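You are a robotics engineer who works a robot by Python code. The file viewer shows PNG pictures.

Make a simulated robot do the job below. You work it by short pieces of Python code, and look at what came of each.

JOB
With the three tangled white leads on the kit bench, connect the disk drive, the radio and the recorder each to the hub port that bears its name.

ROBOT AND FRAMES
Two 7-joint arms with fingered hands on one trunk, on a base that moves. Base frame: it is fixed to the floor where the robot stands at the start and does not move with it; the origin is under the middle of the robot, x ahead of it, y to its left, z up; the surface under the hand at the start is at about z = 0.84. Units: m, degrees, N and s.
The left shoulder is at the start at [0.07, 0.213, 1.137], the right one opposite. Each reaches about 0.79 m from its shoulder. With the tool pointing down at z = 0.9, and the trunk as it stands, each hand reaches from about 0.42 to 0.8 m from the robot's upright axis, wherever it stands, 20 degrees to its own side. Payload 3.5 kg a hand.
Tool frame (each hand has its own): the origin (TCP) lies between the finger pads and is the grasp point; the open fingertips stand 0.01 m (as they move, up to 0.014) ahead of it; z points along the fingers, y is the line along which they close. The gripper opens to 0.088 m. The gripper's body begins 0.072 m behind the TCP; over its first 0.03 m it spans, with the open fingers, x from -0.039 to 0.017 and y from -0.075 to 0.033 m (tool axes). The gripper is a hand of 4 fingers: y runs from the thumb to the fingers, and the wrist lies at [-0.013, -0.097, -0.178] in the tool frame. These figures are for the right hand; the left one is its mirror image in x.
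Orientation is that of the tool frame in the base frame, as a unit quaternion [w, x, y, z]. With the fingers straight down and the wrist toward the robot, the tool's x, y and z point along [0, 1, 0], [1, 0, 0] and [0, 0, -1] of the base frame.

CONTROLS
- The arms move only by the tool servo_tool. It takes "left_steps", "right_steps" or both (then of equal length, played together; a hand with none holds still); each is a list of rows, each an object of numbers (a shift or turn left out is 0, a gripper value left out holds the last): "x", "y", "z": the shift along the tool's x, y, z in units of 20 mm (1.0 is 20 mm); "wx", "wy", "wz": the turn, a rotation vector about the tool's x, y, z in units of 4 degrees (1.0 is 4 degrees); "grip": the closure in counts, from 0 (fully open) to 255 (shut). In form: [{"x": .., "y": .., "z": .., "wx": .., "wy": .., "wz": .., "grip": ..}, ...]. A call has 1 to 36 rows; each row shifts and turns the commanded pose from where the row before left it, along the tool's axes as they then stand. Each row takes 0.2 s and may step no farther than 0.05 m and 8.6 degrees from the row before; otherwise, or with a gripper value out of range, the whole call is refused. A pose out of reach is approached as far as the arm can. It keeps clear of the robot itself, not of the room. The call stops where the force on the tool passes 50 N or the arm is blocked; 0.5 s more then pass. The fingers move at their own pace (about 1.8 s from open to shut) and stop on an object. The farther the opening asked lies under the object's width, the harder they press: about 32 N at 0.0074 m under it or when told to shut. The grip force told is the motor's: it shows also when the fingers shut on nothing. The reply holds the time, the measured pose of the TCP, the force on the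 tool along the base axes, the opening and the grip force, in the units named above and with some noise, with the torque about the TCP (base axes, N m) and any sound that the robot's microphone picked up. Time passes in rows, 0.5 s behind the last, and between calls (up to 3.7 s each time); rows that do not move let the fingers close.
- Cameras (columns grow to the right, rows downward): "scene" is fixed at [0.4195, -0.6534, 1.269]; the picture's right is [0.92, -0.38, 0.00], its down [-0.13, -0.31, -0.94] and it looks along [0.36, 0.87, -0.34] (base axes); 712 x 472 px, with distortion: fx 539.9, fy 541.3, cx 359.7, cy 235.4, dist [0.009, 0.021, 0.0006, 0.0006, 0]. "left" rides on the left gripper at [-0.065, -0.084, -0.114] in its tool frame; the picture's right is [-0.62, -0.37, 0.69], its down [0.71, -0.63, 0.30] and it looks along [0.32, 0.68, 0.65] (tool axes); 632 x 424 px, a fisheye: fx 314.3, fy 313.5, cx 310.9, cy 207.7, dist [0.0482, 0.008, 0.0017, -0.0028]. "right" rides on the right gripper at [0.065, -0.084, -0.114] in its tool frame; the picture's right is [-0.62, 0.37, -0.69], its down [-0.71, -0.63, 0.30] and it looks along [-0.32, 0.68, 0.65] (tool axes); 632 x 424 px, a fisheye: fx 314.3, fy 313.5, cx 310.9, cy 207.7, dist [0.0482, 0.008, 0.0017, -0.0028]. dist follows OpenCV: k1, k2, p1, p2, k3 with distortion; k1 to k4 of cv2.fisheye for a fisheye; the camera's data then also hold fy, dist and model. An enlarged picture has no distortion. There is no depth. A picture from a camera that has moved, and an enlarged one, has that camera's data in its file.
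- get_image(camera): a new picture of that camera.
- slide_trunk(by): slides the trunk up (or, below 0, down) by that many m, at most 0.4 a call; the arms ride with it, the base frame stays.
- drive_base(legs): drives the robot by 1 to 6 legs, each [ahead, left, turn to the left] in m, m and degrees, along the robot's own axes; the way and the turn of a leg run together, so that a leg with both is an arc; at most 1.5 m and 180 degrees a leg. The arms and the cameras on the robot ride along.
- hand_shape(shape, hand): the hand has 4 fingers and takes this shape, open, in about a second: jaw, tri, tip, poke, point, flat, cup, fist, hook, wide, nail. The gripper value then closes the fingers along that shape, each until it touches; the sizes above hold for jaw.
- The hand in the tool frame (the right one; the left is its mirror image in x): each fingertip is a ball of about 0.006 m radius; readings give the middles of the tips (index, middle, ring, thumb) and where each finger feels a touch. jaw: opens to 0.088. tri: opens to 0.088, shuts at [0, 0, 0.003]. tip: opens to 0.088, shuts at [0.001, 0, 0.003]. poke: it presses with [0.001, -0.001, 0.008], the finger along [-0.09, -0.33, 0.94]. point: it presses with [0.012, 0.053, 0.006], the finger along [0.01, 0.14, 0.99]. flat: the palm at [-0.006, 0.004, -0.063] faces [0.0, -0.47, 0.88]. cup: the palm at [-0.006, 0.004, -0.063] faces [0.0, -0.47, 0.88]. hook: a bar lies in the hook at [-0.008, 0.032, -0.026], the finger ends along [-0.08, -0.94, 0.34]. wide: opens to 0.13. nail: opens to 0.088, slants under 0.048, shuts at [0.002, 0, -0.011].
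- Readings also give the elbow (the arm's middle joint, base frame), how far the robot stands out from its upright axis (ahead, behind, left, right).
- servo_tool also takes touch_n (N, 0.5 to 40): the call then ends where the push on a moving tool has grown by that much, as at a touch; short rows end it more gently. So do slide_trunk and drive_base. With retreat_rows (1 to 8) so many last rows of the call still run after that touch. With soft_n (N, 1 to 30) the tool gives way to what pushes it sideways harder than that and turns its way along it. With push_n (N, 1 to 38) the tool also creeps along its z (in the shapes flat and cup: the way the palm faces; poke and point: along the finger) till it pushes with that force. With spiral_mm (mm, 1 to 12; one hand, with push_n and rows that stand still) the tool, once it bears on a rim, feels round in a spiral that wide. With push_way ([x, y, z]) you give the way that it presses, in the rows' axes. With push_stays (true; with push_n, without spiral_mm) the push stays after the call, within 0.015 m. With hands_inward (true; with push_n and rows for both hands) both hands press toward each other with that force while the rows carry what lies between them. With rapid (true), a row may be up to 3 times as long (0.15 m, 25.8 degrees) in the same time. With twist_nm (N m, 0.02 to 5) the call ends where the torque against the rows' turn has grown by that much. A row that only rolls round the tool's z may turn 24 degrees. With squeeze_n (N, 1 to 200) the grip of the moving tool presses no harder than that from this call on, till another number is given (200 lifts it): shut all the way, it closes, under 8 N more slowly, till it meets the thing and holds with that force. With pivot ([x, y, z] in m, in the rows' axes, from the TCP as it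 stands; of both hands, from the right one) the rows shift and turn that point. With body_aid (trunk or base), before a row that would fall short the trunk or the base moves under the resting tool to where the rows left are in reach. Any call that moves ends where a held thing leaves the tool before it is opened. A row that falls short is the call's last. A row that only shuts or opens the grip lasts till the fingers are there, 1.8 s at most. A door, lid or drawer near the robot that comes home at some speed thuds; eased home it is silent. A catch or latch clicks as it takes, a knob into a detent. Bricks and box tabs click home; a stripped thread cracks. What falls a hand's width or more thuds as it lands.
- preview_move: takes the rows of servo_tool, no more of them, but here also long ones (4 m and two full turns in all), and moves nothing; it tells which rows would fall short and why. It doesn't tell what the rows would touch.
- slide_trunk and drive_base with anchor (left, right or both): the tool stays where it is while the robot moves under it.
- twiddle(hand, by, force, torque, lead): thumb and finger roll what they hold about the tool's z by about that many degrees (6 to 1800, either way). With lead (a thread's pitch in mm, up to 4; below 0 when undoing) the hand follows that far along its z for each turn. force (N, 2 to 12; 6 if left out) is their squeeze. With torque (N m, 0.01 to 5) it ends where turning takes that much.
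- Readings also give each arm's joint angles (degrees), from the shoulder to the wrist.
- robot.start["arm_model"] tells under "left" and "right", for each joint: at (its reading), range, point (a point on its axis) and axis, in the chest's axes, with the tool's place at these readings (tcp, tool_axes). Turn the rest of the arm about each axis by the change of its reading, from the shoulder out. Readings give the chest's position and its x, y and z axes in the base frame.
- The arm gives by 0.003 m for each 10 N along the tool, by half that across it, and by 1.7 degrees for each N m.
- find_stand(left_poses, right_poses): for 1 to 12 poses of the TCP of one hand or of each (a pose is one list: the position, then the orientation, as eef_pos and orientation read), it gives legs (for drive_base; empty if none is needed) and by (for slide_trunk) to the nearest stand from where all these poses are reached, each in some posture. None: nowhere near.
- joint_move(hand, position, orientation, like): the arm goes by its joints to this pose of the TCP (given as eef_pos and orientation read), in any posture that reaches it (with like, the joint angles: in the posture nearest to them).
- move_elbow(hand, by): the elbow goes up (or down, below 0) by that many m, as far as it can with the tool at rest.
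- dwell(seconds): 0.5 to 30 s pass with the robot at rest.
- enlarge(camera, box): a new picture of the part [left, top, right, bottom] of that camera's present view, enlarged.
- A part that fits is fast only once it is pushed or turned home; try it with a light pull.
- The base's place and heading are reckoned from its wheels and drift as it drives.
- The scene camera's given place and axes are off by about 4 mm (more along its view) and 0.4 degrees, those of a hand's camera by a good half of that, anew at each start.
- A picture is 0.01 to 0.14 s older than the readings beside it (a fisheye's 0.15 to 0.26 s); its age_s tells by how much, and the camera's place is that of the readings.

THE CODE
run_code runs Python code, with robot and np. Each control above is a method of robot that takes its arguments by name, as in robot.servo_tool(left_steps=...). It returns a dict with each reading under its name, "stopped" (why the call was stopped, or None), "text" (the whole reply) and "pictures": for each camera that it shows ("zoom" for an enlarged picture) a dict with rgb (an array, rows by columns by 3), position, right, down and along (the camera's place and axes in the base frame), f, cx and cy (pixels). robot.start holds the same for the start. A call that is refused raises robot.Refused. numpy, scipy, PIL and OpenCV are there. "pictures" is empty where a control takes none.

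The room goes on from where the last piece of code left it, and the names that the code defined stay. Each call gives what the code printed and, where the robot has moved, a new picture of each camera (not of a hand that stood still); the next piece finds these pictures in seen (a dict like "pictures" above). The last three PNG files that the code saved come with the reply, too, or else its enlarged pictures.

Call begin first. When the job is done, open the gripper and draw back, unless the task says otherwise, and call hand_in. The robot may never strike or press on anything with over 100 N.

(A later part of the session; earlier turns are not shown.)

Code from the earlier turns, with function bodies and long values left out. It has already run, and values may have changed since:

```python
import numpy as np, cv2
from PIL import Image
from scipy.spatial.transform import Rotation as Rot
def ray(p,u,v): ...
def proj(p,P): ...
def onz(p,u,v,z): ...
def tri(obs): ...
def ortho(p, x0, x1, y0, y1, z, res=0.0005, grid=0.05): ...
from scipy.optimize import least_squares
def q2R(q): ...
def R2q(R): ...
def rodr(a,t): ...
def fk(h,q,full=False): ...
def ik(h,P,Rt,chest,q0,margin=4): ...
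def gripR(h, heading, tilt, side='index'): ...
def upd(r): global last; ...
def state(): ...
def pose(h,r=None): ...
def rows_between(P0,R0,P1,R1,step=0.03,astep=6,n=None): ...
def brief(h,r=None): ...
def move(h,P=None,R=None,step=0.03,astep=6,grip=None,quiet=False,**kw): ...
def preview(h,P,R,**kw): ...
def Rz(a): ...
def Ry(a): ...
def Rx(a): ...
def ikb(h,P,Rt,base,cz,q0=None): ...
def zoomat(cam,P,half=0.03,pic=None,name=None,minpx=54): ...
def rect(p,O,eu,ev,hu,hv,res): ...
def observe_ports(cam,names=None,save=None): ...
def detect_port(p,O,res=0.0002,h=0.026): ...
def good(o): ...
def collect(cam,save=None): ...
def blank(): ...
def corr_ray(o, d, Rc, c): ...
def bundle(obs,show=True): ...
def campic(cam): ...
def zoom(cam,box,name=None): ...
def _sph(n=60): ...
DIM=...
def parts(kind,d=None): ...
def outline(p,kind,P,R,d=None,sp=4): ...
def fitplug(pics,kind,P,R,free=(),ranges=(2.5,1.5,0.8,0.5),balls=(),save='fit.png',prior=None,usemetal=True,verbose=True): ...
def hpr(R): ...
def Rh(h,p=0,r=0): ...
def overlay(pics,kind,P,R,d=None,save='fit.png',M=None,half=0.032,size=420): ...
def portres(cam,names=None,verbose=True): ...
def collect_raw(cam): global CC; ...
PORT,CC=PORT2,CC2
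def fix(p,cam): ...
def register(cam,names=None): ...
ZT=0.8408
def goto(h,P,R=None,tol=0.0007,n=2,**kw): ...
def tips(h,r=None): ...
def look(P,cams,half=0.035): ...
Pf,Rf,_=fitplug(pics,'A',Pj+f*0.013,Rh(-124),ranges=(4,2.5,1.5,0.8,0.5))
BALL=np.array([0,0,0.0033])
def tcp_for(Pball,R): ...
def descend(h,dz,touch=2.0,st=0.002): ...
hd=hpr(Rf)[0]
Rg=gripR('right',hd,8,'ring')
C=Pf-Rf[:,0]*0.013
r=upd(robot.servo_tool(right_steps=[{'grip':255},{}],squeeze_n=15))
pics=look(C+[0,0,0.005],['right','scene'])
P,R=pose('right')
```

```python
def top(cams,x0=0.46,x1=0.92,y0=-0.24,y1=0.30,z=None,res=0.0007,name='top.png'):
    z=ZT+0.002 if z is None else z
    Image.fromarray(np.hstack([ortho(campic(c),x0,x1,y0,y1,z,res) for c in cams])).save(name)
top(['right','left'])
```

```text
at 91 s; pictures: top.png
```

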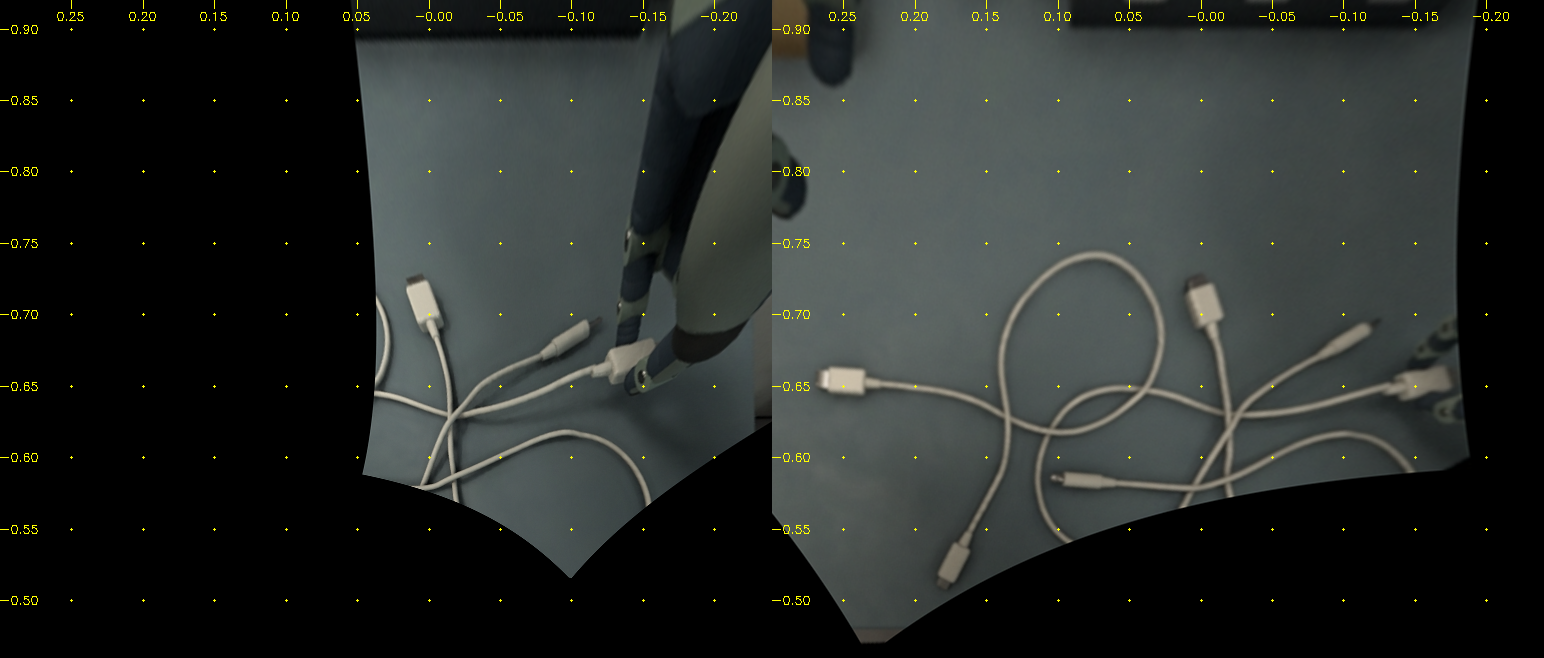

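```python
move('right',[0.648,-0.13,0.857],step=0.006)
r=descend('right',0.01,touch=1.5)
upd(robot.servo_tool(right_steps=[{'grip':178},{}])); brief('right')
P,R=pose('right'); move('right',P+[0,0,0.05],step=0.01)
move('right',[0.68,-0.17,1.0],gripR('right',-80,0,'ring'))
top(['right','left'])
```

```text
right pos [0.6465, -0.1293, 0.8562] F [0.2, 0.6, 0.2] open 0.0126 gf 6.8 q [124.6, 9.7, 35.1, 122.0, 39.1, 28.8, -4.6] stop None
  err mm [-1.5  0.7 -0.8] deg 0.23
right pos [0.6459, -0.1295, 0.85] F [0.5, -0.1, 0.9] open 0.0129 gf 7.0 q [123.5, 9.4, 34.7, 121.5, 38.7, 29.7, -4.7] stop stopped in row 5 (right hand): the force on the tool changed by as much as was asked; the commanded pose now lies on the row's line, as far along as the tool got
right pos [0.6462, -0.1296, 0.8502] F [0.1, -0.4, 0.2] open 0.0264 gf 0.1 q [123.5, 9.4, 34.7, 121.5, 38.7, 29.7, -4.8] stop None
right pos [0.6459, -0.1292, 0.9006] F [-0.1, -0.2, 0.3] open 0.028 gf 0.0 q [132.4, 11.5, 37.2, 124.8, 40.6, 22.6, -3.9] stop None
  err mm [-0.3  0.4  0.4] deg 0.0
right pos [0.6803, -0.1708, 1.0032] F [0.6, -0.6, 0.3] open 0.028 gf 0.0 q [146.4, 27.9, 35.7, 119.0, 36.7, 2.8, -17.9] stop None
  err mm [ 0.3 -0.8  3.2] deg 0.42
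at 98 s; pictures: scene, right, top.png
```

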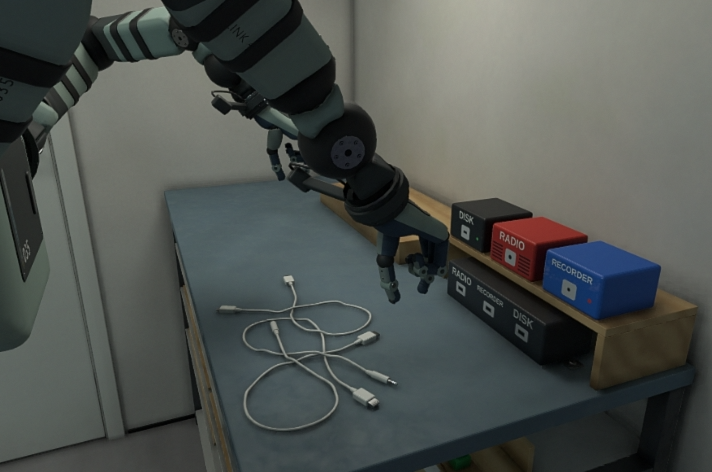

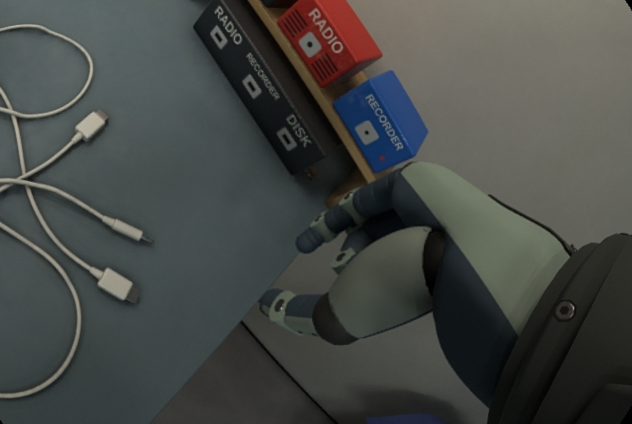

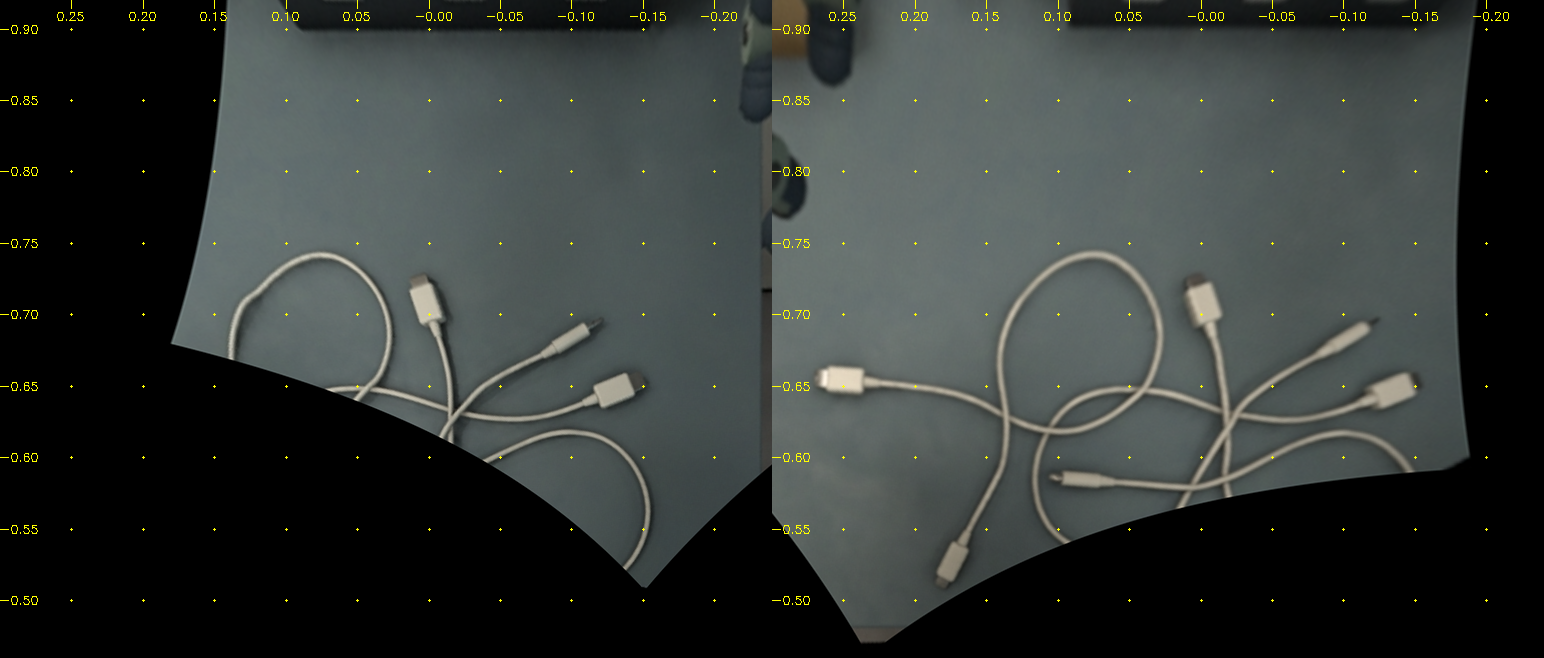

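```python
move('right',[0.70,-0.24,1.03],gripR('right',-60,5,'ring'))
Pf,Rf=np.array([0.7129,0.0029,0.8452]),Rh(21.3)
C=Pf-Rf[:,0]*0.013
Rg=gripR('left',21.3,38,'ring')
print(preview('left',C+[0,0,0.005],Rg))
goto('left',C+[0,0,0.04],Rg,grip=180)
pics=look(C,['left','right','scene'])
Pf,Rf,_=fitplug(pics,'A',Pf,Rf,ranges=(3,1.5,0.8,0.5))
```

```text
right pos [0.7015, -0.243, 1.0282] F [-0.5, 0.7, -1.0] open 0.028 gf 0.1 q [151.0, 39.2, 26.8, 111.1, 28.4, -10.3, -53.2] stop None
  err mm [ 1.5 -3.  -1.8] deg 0.11
every row is in reach
left fingertips at the last pose, as now bent (base frame): [[0.708, -0.018, 0.848], [0.682, -0.006, 0.886], [0.687, -0.001, 0.9], [0.695, 0.015, 0.848]]
left pos [0.7005, -0.0018, 0.8855] F [0.3, -0.3, -0.7] open 0.0243 gf 0.1 q [109.0, 20.4, 54.1, 113.6, 26.7, 37.8, -92.1] stop None
  err mm [-0.3  0.   0.3] deg 0.18
P [0.7117 0.0027 0.8444] hpr [18.5 -1.8 -2.3] {} n [72, 67, 68] med 0.191
at 103 s; pictures: scene, right, left, fit.png
```

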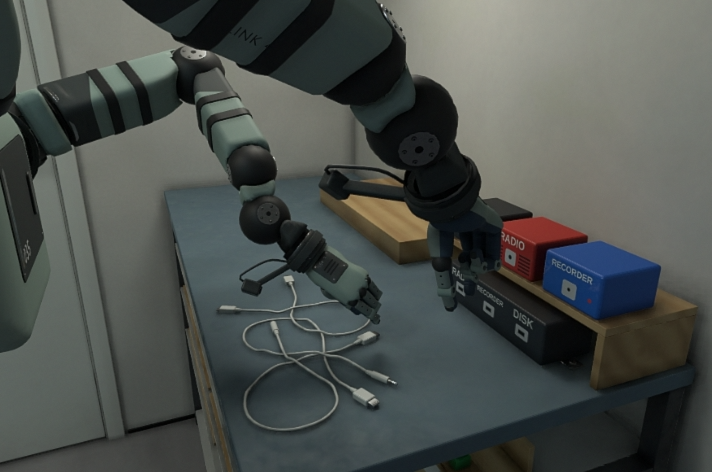

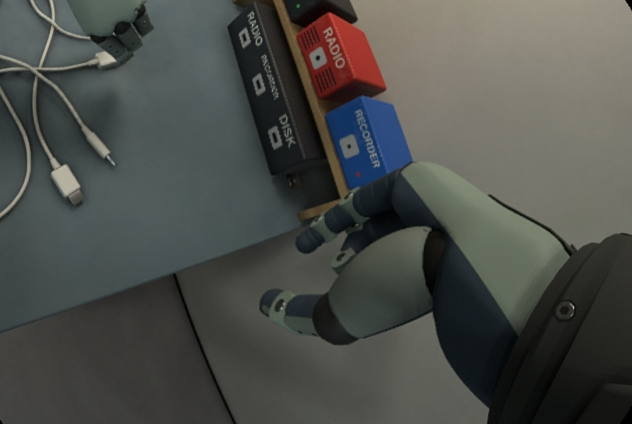

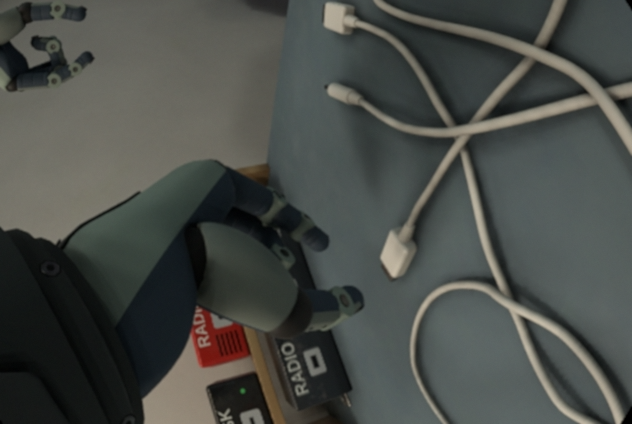

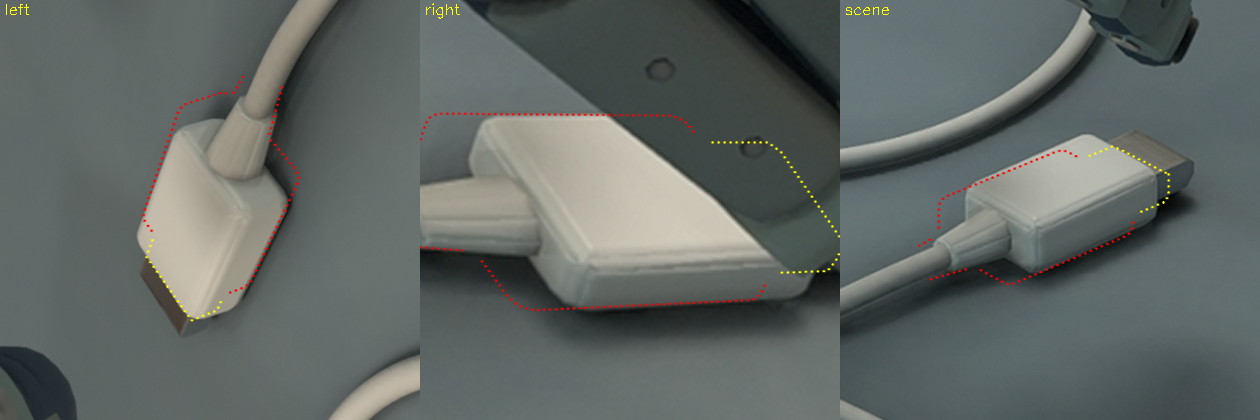

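```python
def coarse(pics,kind,P,R,span=0.009,dz=0.0,dh=(-8,0,8),st=0.001):
    best=(-1e9,)
    ims=[cv2.GaussianBlur(p['rgb'][...,0].astype(np.float32),(0,0),2) for p in pics]
    g=np.arange(-span,span+1e-6,st); gz=np.arange(-dz,dz+1e-6,st) if dz else [0]
    D=np.array([[a,b,c] for a in g for b in g for c in gz])
    for a in dh:
        Rn=Rz(a)@R; Pn=P-R[:,0]*0.013+Rn[:,0]*0.013; sc_=np.zeros(len(D))
        for p,im in zip(pics,ims):
            ol,_=outline(p,kind,Pn,Rn,sp=8); ol=[o for o in ol if o[0]<2]
            if not ol: continue
            s=p['f']/np.linalg.norm(Pn-p['position'])*0.0009
            q=np.array([o[4] for o in ol]); n=np.array([o[5] for o in ol])
            off=proj(p,Pn-Rn[:,0]*0.013+D)-proj(p,Pn-Rn[:,0]*0.013)
            def smp(q):
                xy=(q[None]+off[:,None]).astype(np.float32); return cv2.remap(im,xy[...,0],xy[...,1],cv2.INTER_LINEAR,borderMode=cv2.BORDER_REPLICATE)
            a_,b_=smp(q-n*s),smp(q+n*s)
            sc_+=np.clip((a_-b_)/(a_+b_+10),-0.2,0.2).mean(1)
        j=int(np.argmax(sc_))
        if sc_[j]>best[0]: best=(sc_[j],Pn+D[j],Rn)
    return best[1],best[2]
def findplug(cams,kind,C,hd,span=0.009,dh=(-16,-8,0,8,16),**kw):
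    C=np.array(C,float); pics=look(C,cams,half=0.04); R=Rh(hd); P=C+R[:,0]*DIM[kind]['L']/2000
    P,R=coarse(pics,kind,P,R,span=span,dh=dh)
    P,R,_=fitplug(pics,kind,P,R,ranges=(1.8,1.2,0.8,0.5),**kw); return P,R
Pf,Rf=findplug(['left','scene'],'A',C,20)
```

```text
P [0.716  0.0044 0.845 ] hpr [18.1  0.2  1.3] {} n [110, 117] med 0.101
at 103 s; pictures: fit.png
```

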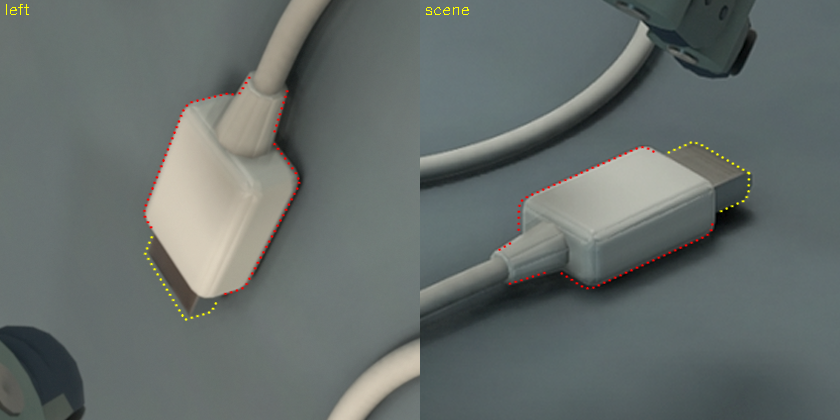

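```python
hd=hpr(Rf)[0]; Rg=gripR('left',hd,38,'ring'); C=Pf-Rf[:,0]*0.015; C[2]=ZT+0.007+0.008
goto('left',tcp_for(C,Rg),Rg,step=0.012)
r=descend('left',0.012); print(r.get('left_touch')); print(tips('left'))
zoomat('scene',C,0.05,name='a.png'); zoomat('left',C,0.04,name='b.png')
```

```text
left pos [0.6993, -0.0015, 0.8593] F [-0.3, -0.5, 0.5] open 0.0243 gf 0.1 q [105.8, 21.0, 50.4, 111.8, 18.0, 37.0, -100.8] stop None
  err mm [-0.5 -0.6  0.9] deg 0.28
left pos [0.6992, -0.0014, 0.8509] F [0.6, 0.1, 0.8] open 0.0244 gf 0.1 q [103.6, 21.3, 50.6, 111.1, 16.8, 37.9, -102.9] stop stopped in row 7 (left hand): the force on the tool changed by as much as was asked; the commanded pose now lies on the row's line, as far along as the tool got
[[-0.0032, 0.0216, 0.0099], None, None, None]
[[ 0.7066 -0.0186  0.8485]
 [ 0.6807 -0.0045  0.8858]
 [ 0.6858  0.0009  0.8996]
 [ 0.6945  0.0181  0.8479]]
at 107 s; pictures: scene, left, a.png, b.png
```

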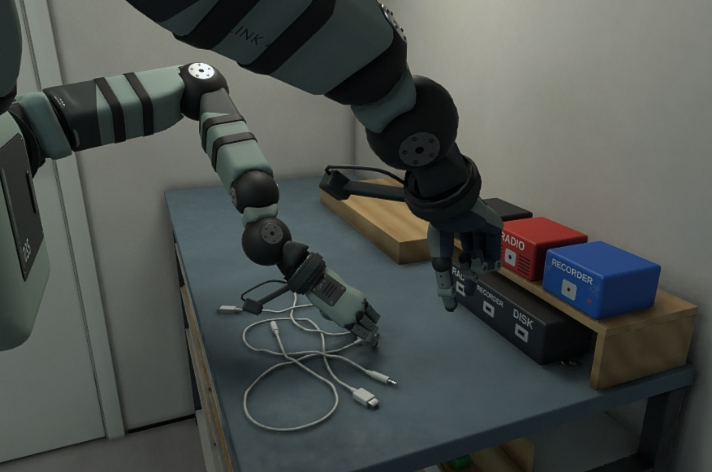

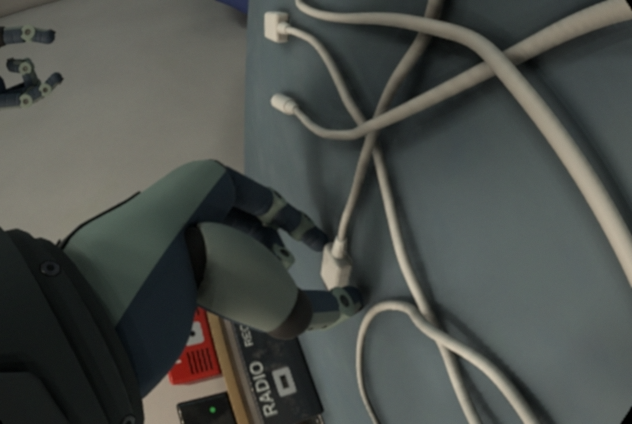

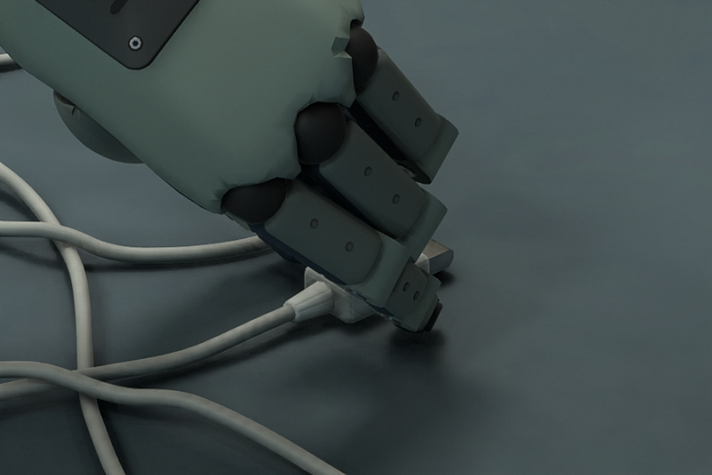

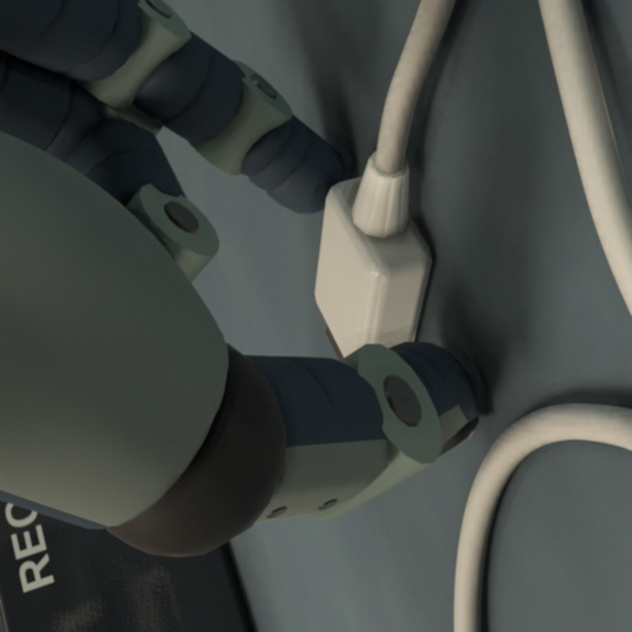

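```python
r=upd(robot.servo_tool(left_steps=[{'grip':255},{},{}],squeeze_n=20)); brief('left'); print(r.get('left_touch'),r['left_fingertips'])
P,R=pose('left'); move('left',P+[0.005,0.002,0.015],step=0.004); print(last.get('left_touch'))
dP=pose('left')[0]-P
pics=look(C+dP,['left','scene','right'])
Pf2,Rf2,_=fitplug(pics,'A',Pf+dP,Rf,ranges=(3,2,1.2,0.8,0.5),balls=tips('left')[[0,3]])
```

```text
left pos [0.6992, -0.0013, 0.8509] F [-0.3, -0.6, 0.5] open 0.0119 gf 9.3 q [103.6, 21.3, 50.6, 111.1, 16.8, 37.9, -102.9] stop None
[[-0.0002, 0.0076, 0.0044], None, None, [-0.0001, -0.0081, 0.0023]] [[0.0001, 0.0113, 0.0035], [0.0072, -0.0036, -0.044], [0.021, -0.0065, -0.0493], [-0.0003, -0.013, 0.0031]]
left pos [0.7034, 0.0015, 0.8643] F [0.5, 0.6, 0.0] open 0.0123 gf 8.3 q [105.9, 21.9, 51.3, 111.3, 18.7, 35.9, -101.4] stop None
  err mm [-0.8  0.8 -1.6] deg 0.0
[[0.0001, 0.0084, 0.0025], None, None, [-0.0004, -0.009, 0.0021]]
P [0.7211 0.0061 0.8596] hpr [19.7 -3.5 -9.8] {} n [40, 31, 31] med 0.156
at 110 s; pictures: scene, left, fit.png
```

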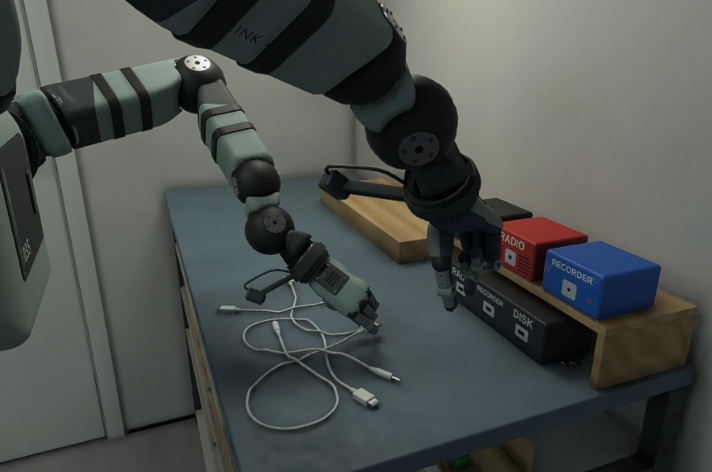

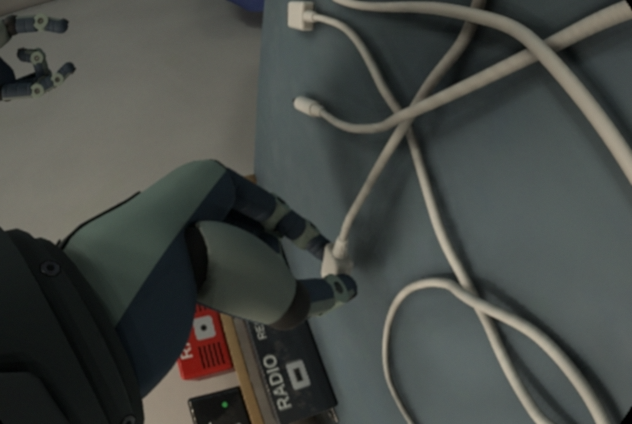

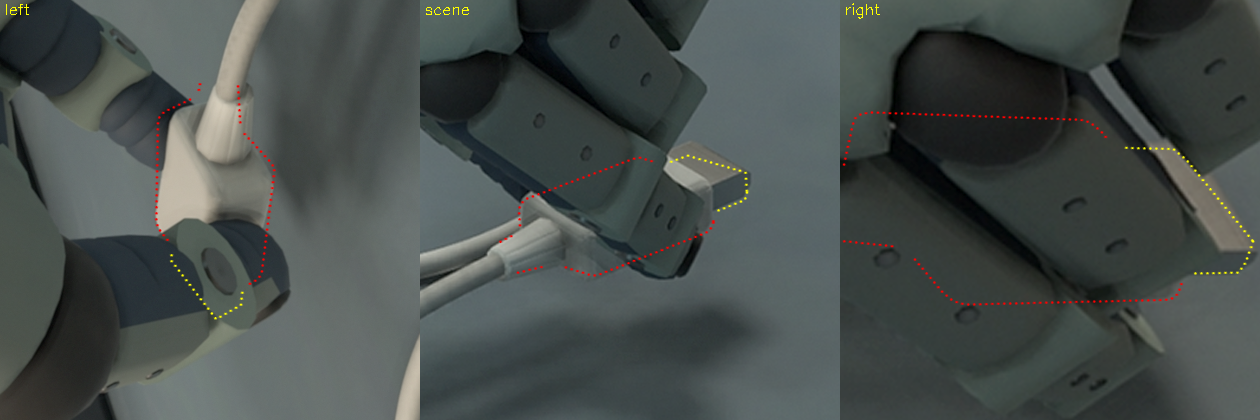

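```python
move('right',[0.72,-0.27,1.05],gripR('right',-60,5,'ring'))
move('left',[0.77,0.028,0.864],gripR('left',10,38,'ring'),step=0.006)
top(['right','scene'])
```

```text
right pos [0.7198, -0.2665, 1.0494] F [0.7, 0.5, 0.0] open 0.028 gf 0.1 q [151.6, 39.2, 25.6, 104.1, 28.3, -16.8, -56.9] stop None
  err mm [-0.2  3.5 -0.6] deg 0.14
left pos [0.7719, 0.0284, 0.8645] F [-1.0, -0.5, 0.7] open 0.0123 gf 9.6 q [105.0, 25.3, 47.9, 96.4, 8.2, 15.2, -116.1] stop None
  err mm [1.9 0.4 0.5] deg 0.26
at 114 s; pictures: scene, right, left, top.png
```

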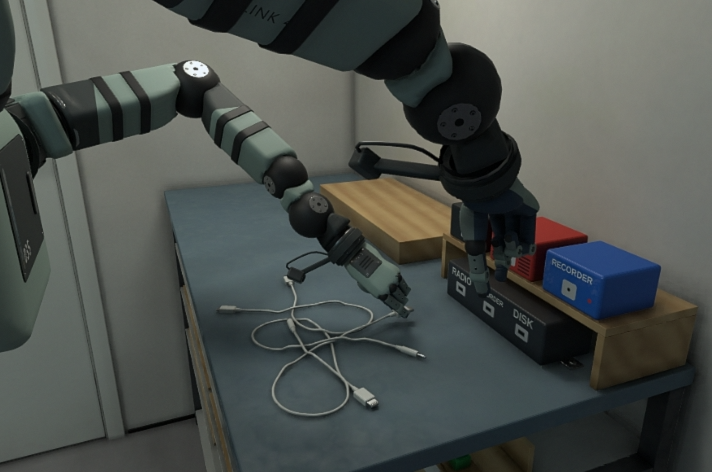

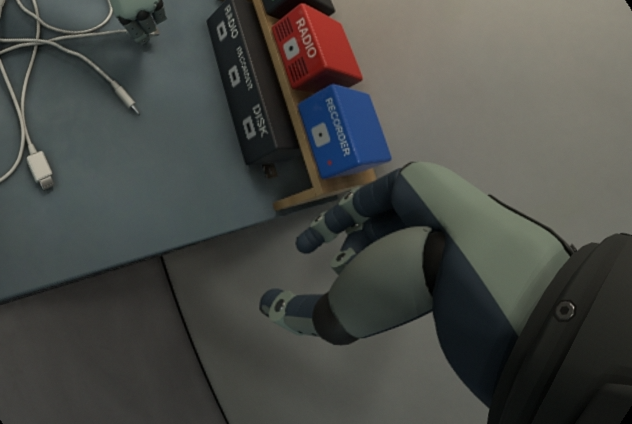

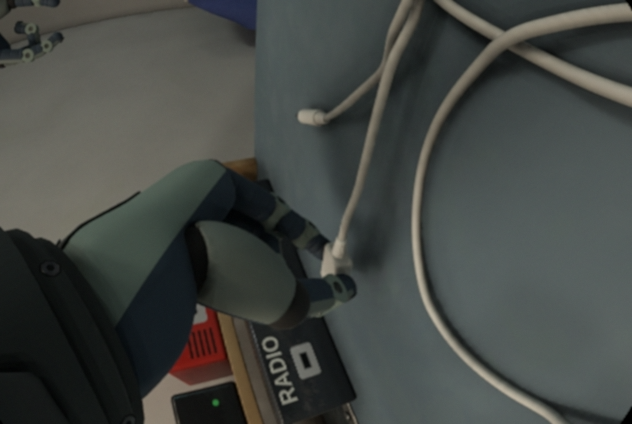

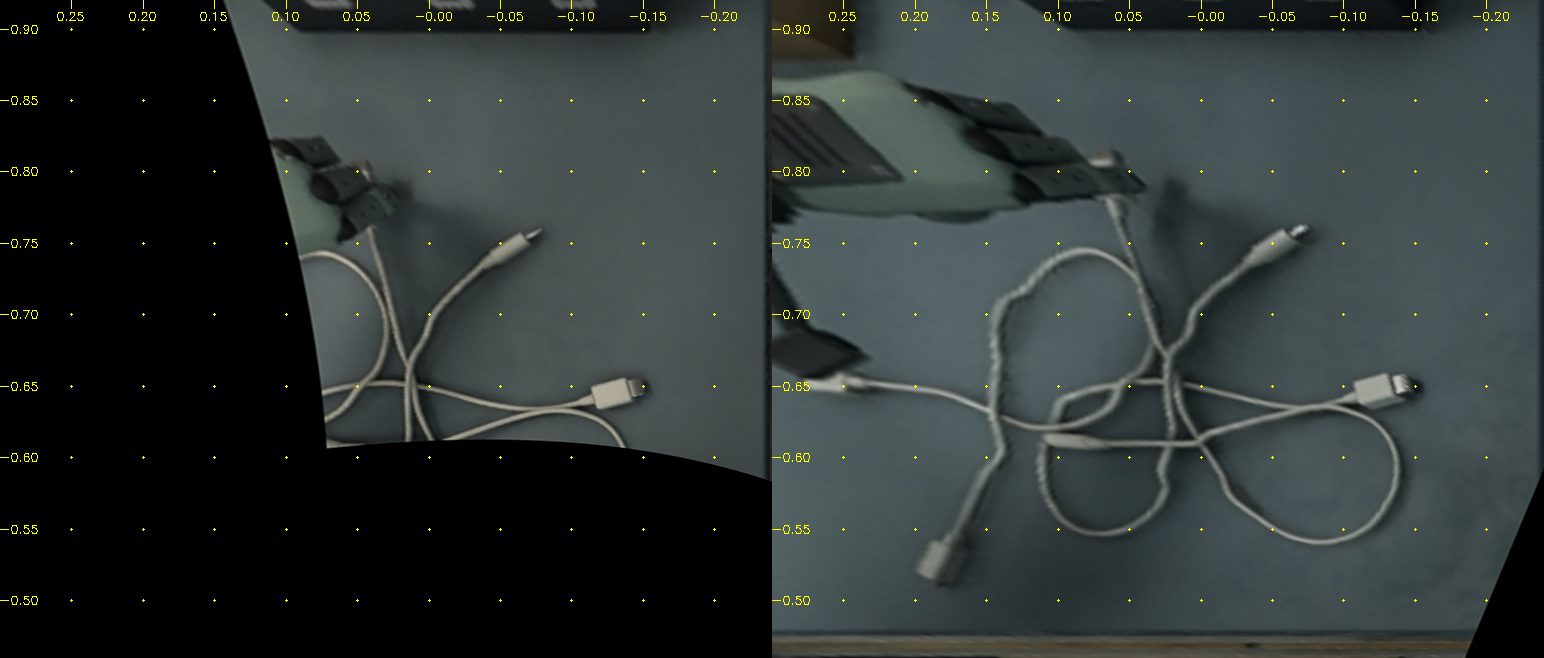

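```python
move('left',[0.838,0.0486,0.8765],gripR('left',0,38,'ring'),step=0.006)
top(['right','scene'])
```

```text
left pos [0.8387, 0.0487, 0.8774] F [0.3, 0.2, -0.1] open 0.0124 gf 9.0 q [102.5, 22.1, 45.6, 73.9, 1.9, -10.9, -123.7] stop None
  err mm [0.7 0.1 0.9] deg 0.45
at 117 s; pictures: scene, left, top.png
```

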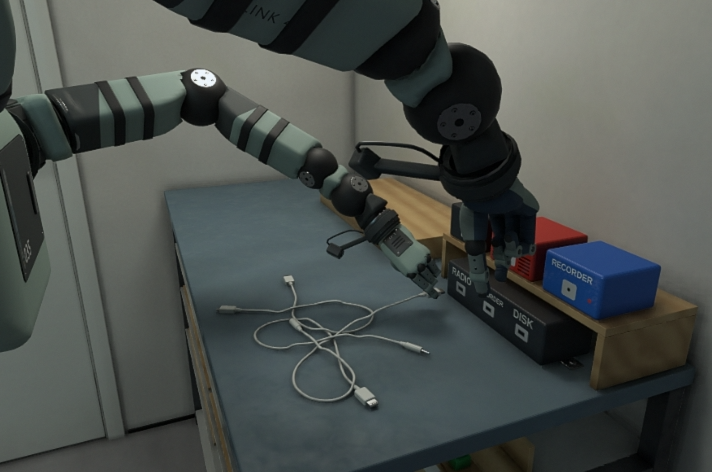

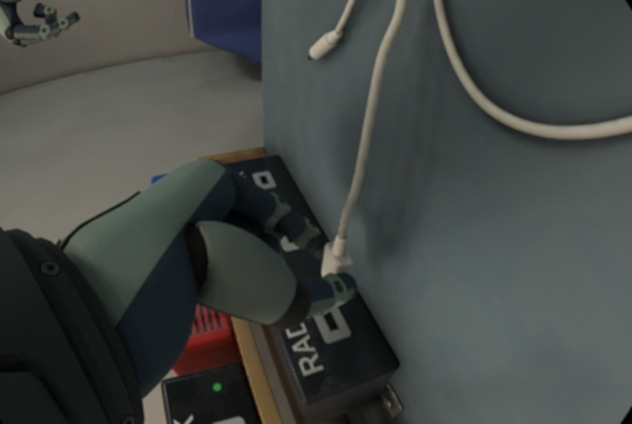

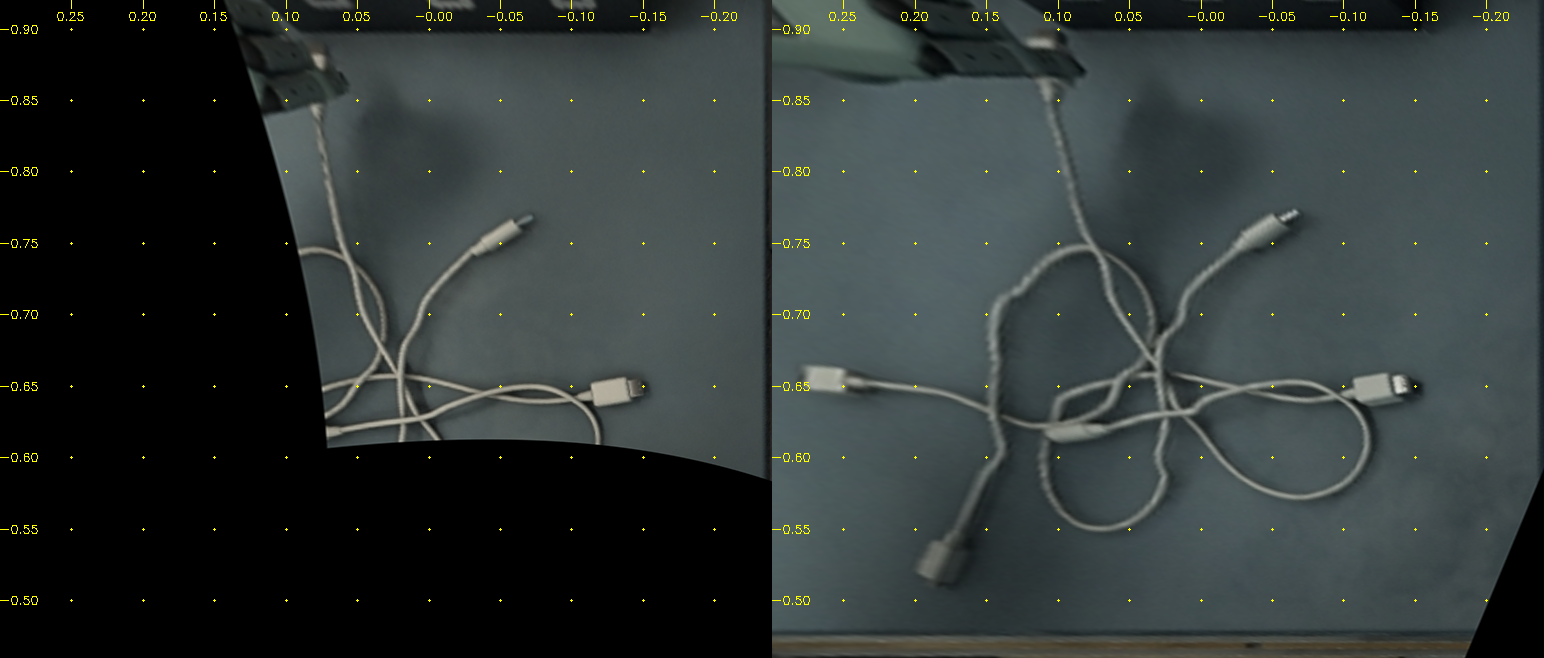

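```python
CAMT={'right':(np.array([0.065,-0.084,-0.114]),np.array([[-0.62,0.37,-0.69],[-0.71,-0.63,0.30],[-0.32,0.68,0.65]]).T),
      'left':(np.array([-0.065,-0.084,-0.114]),np.array([[-0.62,-0.37,0.69],[0.71,-0.63,0.30],[0.32,0.68,0.65]]).T)}
def base(): return tuple(last['robot x, y, heading'])
def viewposes(h,target,campos,offs=((36,0),(30,-18),(42,10)),rolls=range(0,360,20)):
    ct,Rct=CAMT[h]; d=np.array(target)-np.array(campos); d/=np.linalg.norm(d); out=[]
    for a,b in offs:
        s=-1 if h=='right' else 1
        dc=np.array([s*np.sin(np.radians(a)),np.sin(np.radians(b)),np.cos(np.radians(a))]); dt=Rct@dc; dt/=np.linalg.norm(dt)
        R0=Rot.align_vectors([d],[dt])[0].as_matrix()
        for ro in rolls:
            R=Rot.from_rotvec(d*np.radians(ro)).as_matrix()@R0; P=np.array(campos)-R@ct
            w=P+R@np.array([0,-0.097,-0.178]); sh=np.array(last['chest position'])+np.array([0.067,0.213*(1 if h=='left' else -1),0])
            if np.linalg.norm(w-sh)>0.56: continue
            q,e,ea=ikb(h,P,R,base(),last['chest position'][2],np.array(last[h+'_joint angles']))
            if e<0.002 and ea<1: out.append((P,R,q,a,b,ro,w))
    return out
vs=viewposes('right',[0.875,0.049,0.871],[0.83,-0.03,1.12])
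for i,v in enumerate(vs): print(i,v[0],np.round(v[2]),v[3:6],v[6])
```

```text
0 [ 0.8116 -0.0651  0.9693] [114.  -7.  39.  44.  55. -42.  28.] (36, 0, 280) [ 0.7768 -0.0882  1.1677]
1 [ 0.7874 -0.046   0.971 ] [114.  -9.  42.  44.  63. -46.  44.] (36, 0, 300) [ 0.7655 -0.0717  1.1709]
2 [ 0.7709 -0.0204  0.9762] [114. -14.  40.  40.  66. -56.  63.] (36, 0, 320) [ 0.7604 -0.0527  1.176 ]
3 [0.7642 0.0086 0.9842] [114. -19.  33.  36.  59. -69.  88.] (36, 0, 340) [ 0.7623 -0.0335  1.1824]
4 [0.7817 0.0743 1.0148] [109. -13.  59.  31.  59. -58. 105.] (30, -18, 0) [ 0.7643 -0.0354  1.1844]
5 [ 0.7584 -0.0145  0.9825] [113.  -7.  43.  43.  56. -62.  45.] (30, -18, 300) [ 0.7787 -0.0876  1.1704]
6 [0.755  0.0177 0.9921] [112.  -6.  53.  42.  63. -58.  61.] (30, -18, 320) [ 0.7677 -0.0719  1.1734]
7 [0.763  0.0486 1.0033] [110.  -9.  60.  37.  65. -56.  81.] (30, -18, 340) [ 0.7627 -0.0538  1.1783]
8 [ 0.8527 -0.0869  0.9767] [113.  -5.  41.  46.  53. -25.  18.] (42, 10, 260) [ 0.7756 -0.0898  1.1642]
9 [ 0.8197 -0.0802  0.9729] [114.  -9.  40.  46.  62. -32.  34.] (42, 10, 280) [ 0.7635 -0.0726  1.1675]
10 [ 0.7904 -0.0631  0.973 ] [114. -16.  34.  42.  67. -47.  51.] (42, 10, 300) [ 0.758  -0.0526  1.1728]
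at 117 s; pictures: none, as the robot has not moved
```

```python
vs=viewposes('right',[0.875,0.049,0.871],[0.825,-0.045,1.15],offs=((36,0),),rolls=(280,290,300))
for i,v in enumerate(vs): print(i,v[0],np.round(v[2]),v[3:6],v[6])
v=vs[1] if len(vs)>1 else vs[0]
print(preview('right',v[0],v[1]))
```

```text
0 [ 0.8083 -0.0785  0.9988] [117.  -4.  40.  47.  56. -42.  25.] (36, 0, 280) [ 0.7731 -0.1052  1.1966]
1 [ 0.7952 -0.0703  0.9992] [118.  -4.  42.  48.  61. -44.  33.] (36, 0, 290) [ 0.7665 -0.0975  1.198 ]
2 [ 0.7836 -0.0601  1.0005] [118.  -6.  44.  48.  65. -46.  41.] (36, 0, 300) [ 0.7613 -0.089   1.1999]
every row is in reach
right fingertips at the last pose, as now bent (base frame): [[0.803, -0.084, 0.987], [0.79, -0.095, 1.033], [0.777, -0.102, 1.038], [0.786, -0.056, 1.007]]
at 117 s; pictures: scene
```

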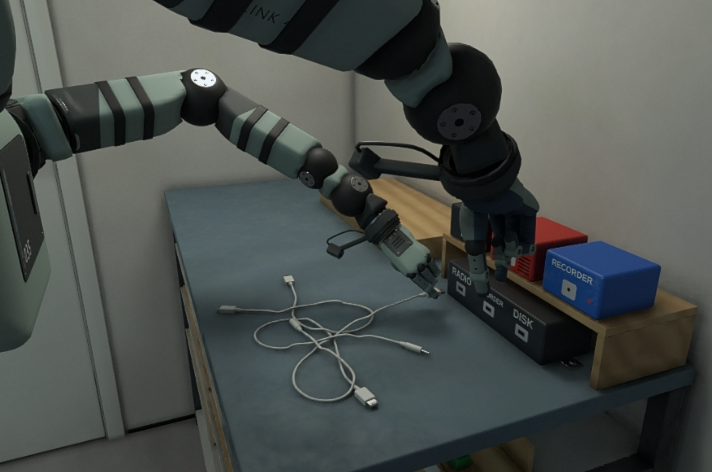

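```python
move('right',v[0],v[1]); state(); brief('left')
register('right')
Pl,Rl=pose('left')
Pg=Pl+np.array([0.017,0,-0.006])
pics=look(Pg+[0.01,0,0],['right','scene','left'],half=0.04)
overlay(pics,'A',Pg,Rh(0),half=0.045,size=500)
```

```text
right pos [0.7941, -0.0721, 1.0004] F [0.6, -0.6, -0.1] open 0.028 gf 0.1 q [120.3, -2.4, 44.1, 53.9, 60.1, -40.9, 35.4] stop None
  err mm [-1.1 -1.8  1.2] deg 0.58
left pos [0.8386, 0.0497, 0.8774] F [0.3, -0.7, -0.4] open 0.0124 gf 8.5 q [102.6, 22.2, 45.6, 74.3, 1.9, -10.7, -123.7] stop None
reg right ['RADIO', 'REC'] [-0.71  0.02 -0.99] [ 0.05 -0.08 -0.04] max res 0.05
at 122 s; pictures: scene, right, fit.png
```

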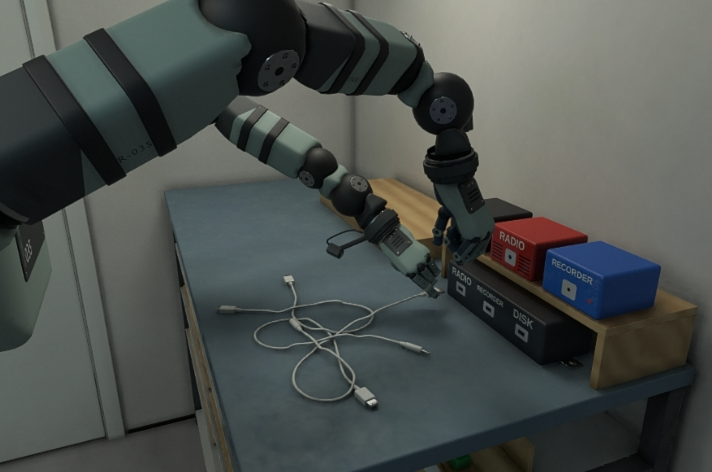

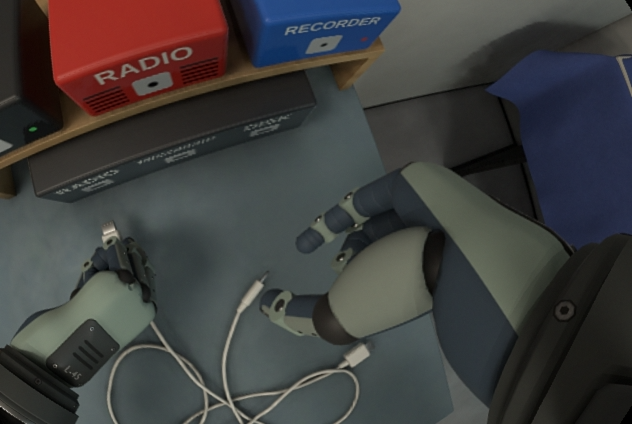

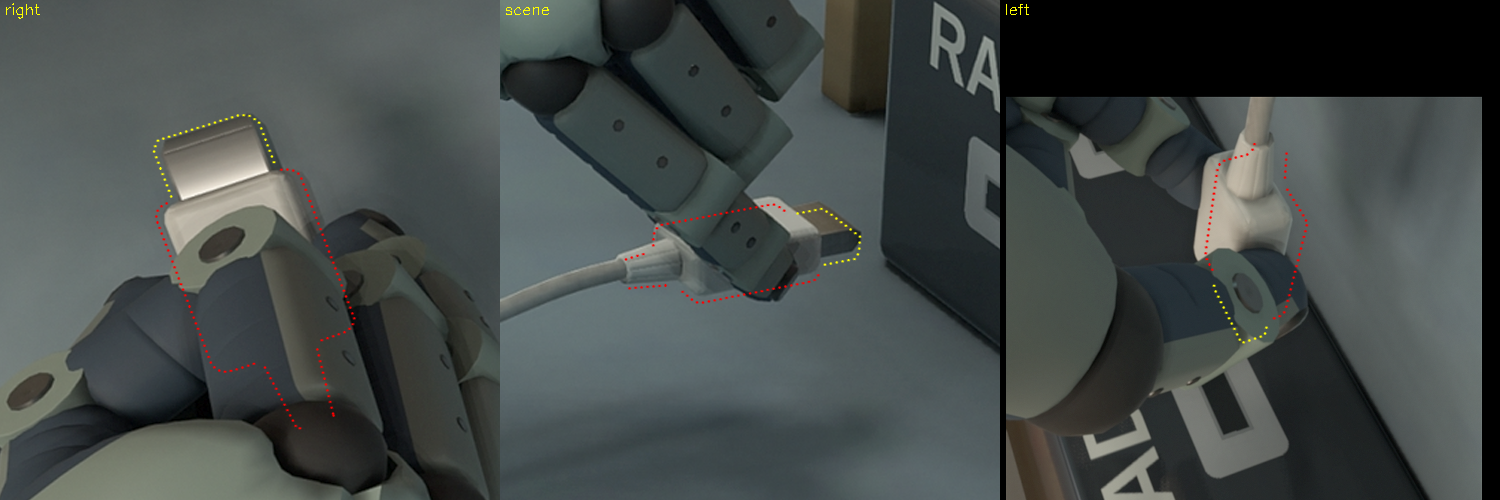

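```python
def fitplug2(pics,kind,P,R,ranges=(2,1.2,0.8,0.5),skipx=(-0.022,-0.006),freeoff=(),prior=(0.02,(0.004,0.004,0.004)),save='fit.png',free=(),half=0.032,size=480,thr=0.62):
    d=dict(DIM[kind]); P=np.array(P,float); R=R.copy(); P0=P.copy(); R0=R.copy()
    ims=[cv2.GaussianBlur(p['rgb'].astype(np.float32),(0,0),1.0) for p in pics]
    pics=[dict(p) for p in pics]; fo=[i for i,p in enumerate(pics) if p['cam'] in freeoff]
    for rg in ranges:
        M=[]; ps0=parts(kind,d)
        for p,im in zip(pics,ims):
            sc=p['f']/np.linalg.norm(P-p['position'])/1000; s=max(3,rg*sc); ts=np.arange(-s-1,s+1.01,0.5)
            ol,polys=outline(p,kind,P,R,d,sp=max(3,0.5*sc)); m=[]
            mk=np.zeros(im.shape[:2],np.uint8)
            for pl in polys[:2]: cv2.fillConvexPoly(mk,np.round(pl).astype(np.int32),1)
            white=np.percentile(im[...,0][mk>0],92) if mk.any() else 255
            for k,a,b,t,q,n in ol:
                X=ps0[k][a]*(1-t)+ps0[k][b]*t
                if k==0 and skipx and skipx[0]<X[0]<skipx[1]: continue
                xy=(q[None]+ts[:,None]*n[None]).astype(np.float32)
                if xy.min()<1 or xy[:,0].max()>im.shape[1]-2 or xy[:,1].max()>im.shape[0]-2: continue
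                v=cv2.remap(im,xy[None,:,0],xy[None,:,1],cv2.INTER_LINEAR)[0]
                g=(v[:-4]-v[4:])/2
                sco=np.abs(g).mean(1)*0.5+np.abs(g[:,0]-g[:,2]) if k==2 else g[:,0]*0.7+(g[:,0]-g[:,2])*1.0
                j=int(np.argmax(sco))
                if sco[j]<1.5 or j in (0,len(sco)-1): continue
                e=q+n*ts[j+2]
                if k<2:
                    w=(e-n*max(2.5,0.5*sc)).astype(np.float32); c=cv2.remap(im,w[None,None,0],w[None,None,1],cv2.INTER_LINEAR)[0,0]
                    if c[0]<thr*white: continue
                m.append((k,a,b,t,e,n,min(1,sco[j]/5),sc))
            M.append(m)
        nf=len(free)
        def res(x):
            dd=dict(d)
            for i,f in enumerate(free): dd[f]=d[f]+x[6+i]
            ps=parts(kind,dd); Rn=R@Rot.from_rotvec(x[3:6]/20).as_matrix(); Pn=P+x[:3]/1000; r=[]
            for i,(p,m) in enumerate(zip(pics,M)):
                if not m: continue
                X=np.array([ps[k][a]*(1-t)+ps[k][b]*t for k,a,b,t,*_ in m]); uv=proj(p,X@Rn.T+Pn)
                if i in fo: j=6+nf+2*fo.index(i); uv=uv+x[j:j+2]*m[0][7]
                r.append(((uv-np.array([e[4] for e in m]))*np.array([e[5] for e in m])).sum(1)/m[0][7]*np.array([e[6] for e in m]))
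            r.append(x*0.05); r.append((Pn-P0)*1000*prior[0]); r.append(np.degrees(Rot.from_matrix(R0.T@Rn).as_rotvec())*np.array(prior[1]))
            return np.concatenate(r)
        s=least_squares(res,np.zeros(6+nf+2*len(fo)),loss='cauchy',f_scale=max(0.15,rg/3),max_nfev=20); x=s.x
        for n_,i in enumerate(fo):
            if M[i]: pics[i]['cx']+=x[6+nf+2*n_]*M[i][0][7]; pics[i]['cy']+=x[7+nf+2*n_]*M[i][0][7]
        P=P+x[:3]/1000; R=R@Rot.from_rotvec(x[3:6]/20).as_matrix()
        for i,f in enumerate(free): d[f]+=x[6+i]
    if save: overlay(pics,kind,P,R,d,save,M,half=half,size=size)
    print('P',P,'hpr',np.round(hpr(R),1),'tip',P+R[:,0]*d['Lm']/1000,{f:round(float(d[f]),2) for f in free},'n',[len(m) for m in M],'med',round(float(np.median(np.abs(s.fun))),3))
    return P,R
Ph,Rhd=fitplug2(pics,'A',Pg+[0,0,0.0013],Rh(0),freeoff=('left',))
```

```text
P [0.8552 0.0499 0.8729] hpr [ 1.2 -0.5  0.9] tip [0.8642 0.0501 0.8728] {} n [36, 49, 32] med 0.044
at 122 s; pictures: fit.png
```

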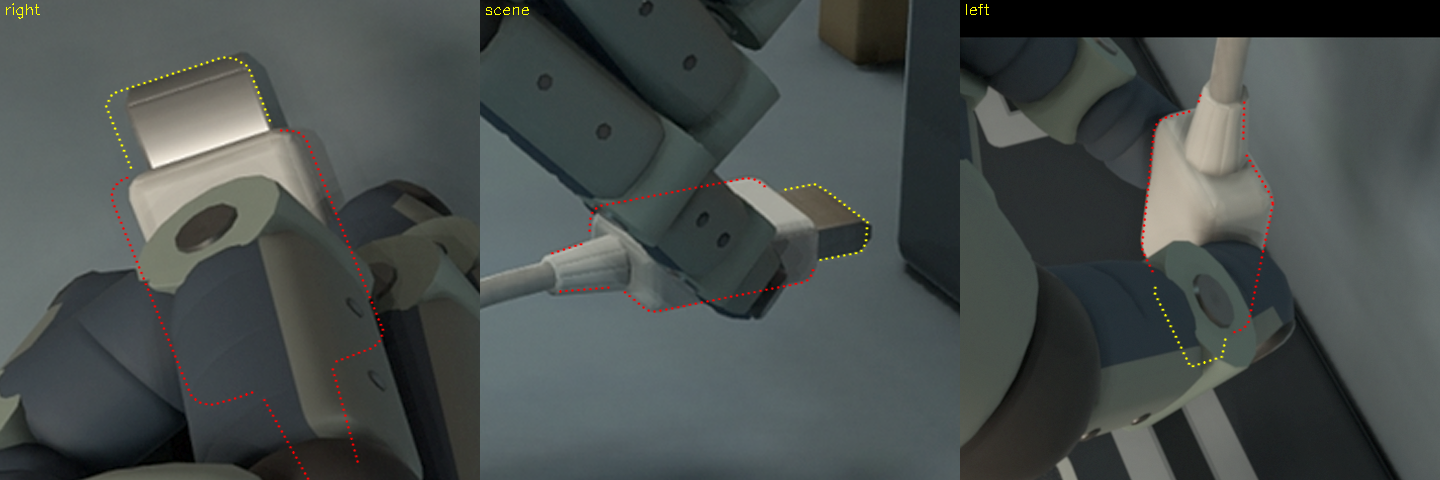

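```python
o,d=pics[1]['position'],Ph-pics[1]['position']; d=d/np.linalg.norm(d)
Ph2=Ph+d*(-0.0019/d[1])
Ph,Rhd=fitplug2(pics,'A',Ph2,Rh(0),ranges=(0.9,0.7,0.5),freeoff=('left',))
print(PORT['hRADIO'],pose('left')[0],tips('left')[[0,3]].mean(0))
```

```text
P [0.8537 0.0479 0.874 ] hpr [ 1.5 -0.5  1.6] tip [0.8627 0.0481 0.874 ] {} n [59, 45, 21] med 0.127
[0.8978 0.0486 0.8706] [0.8386 0.0497 0.8774] [0.8402 0.0497 0.8757]
at 122 s; pictures: fit.png
```

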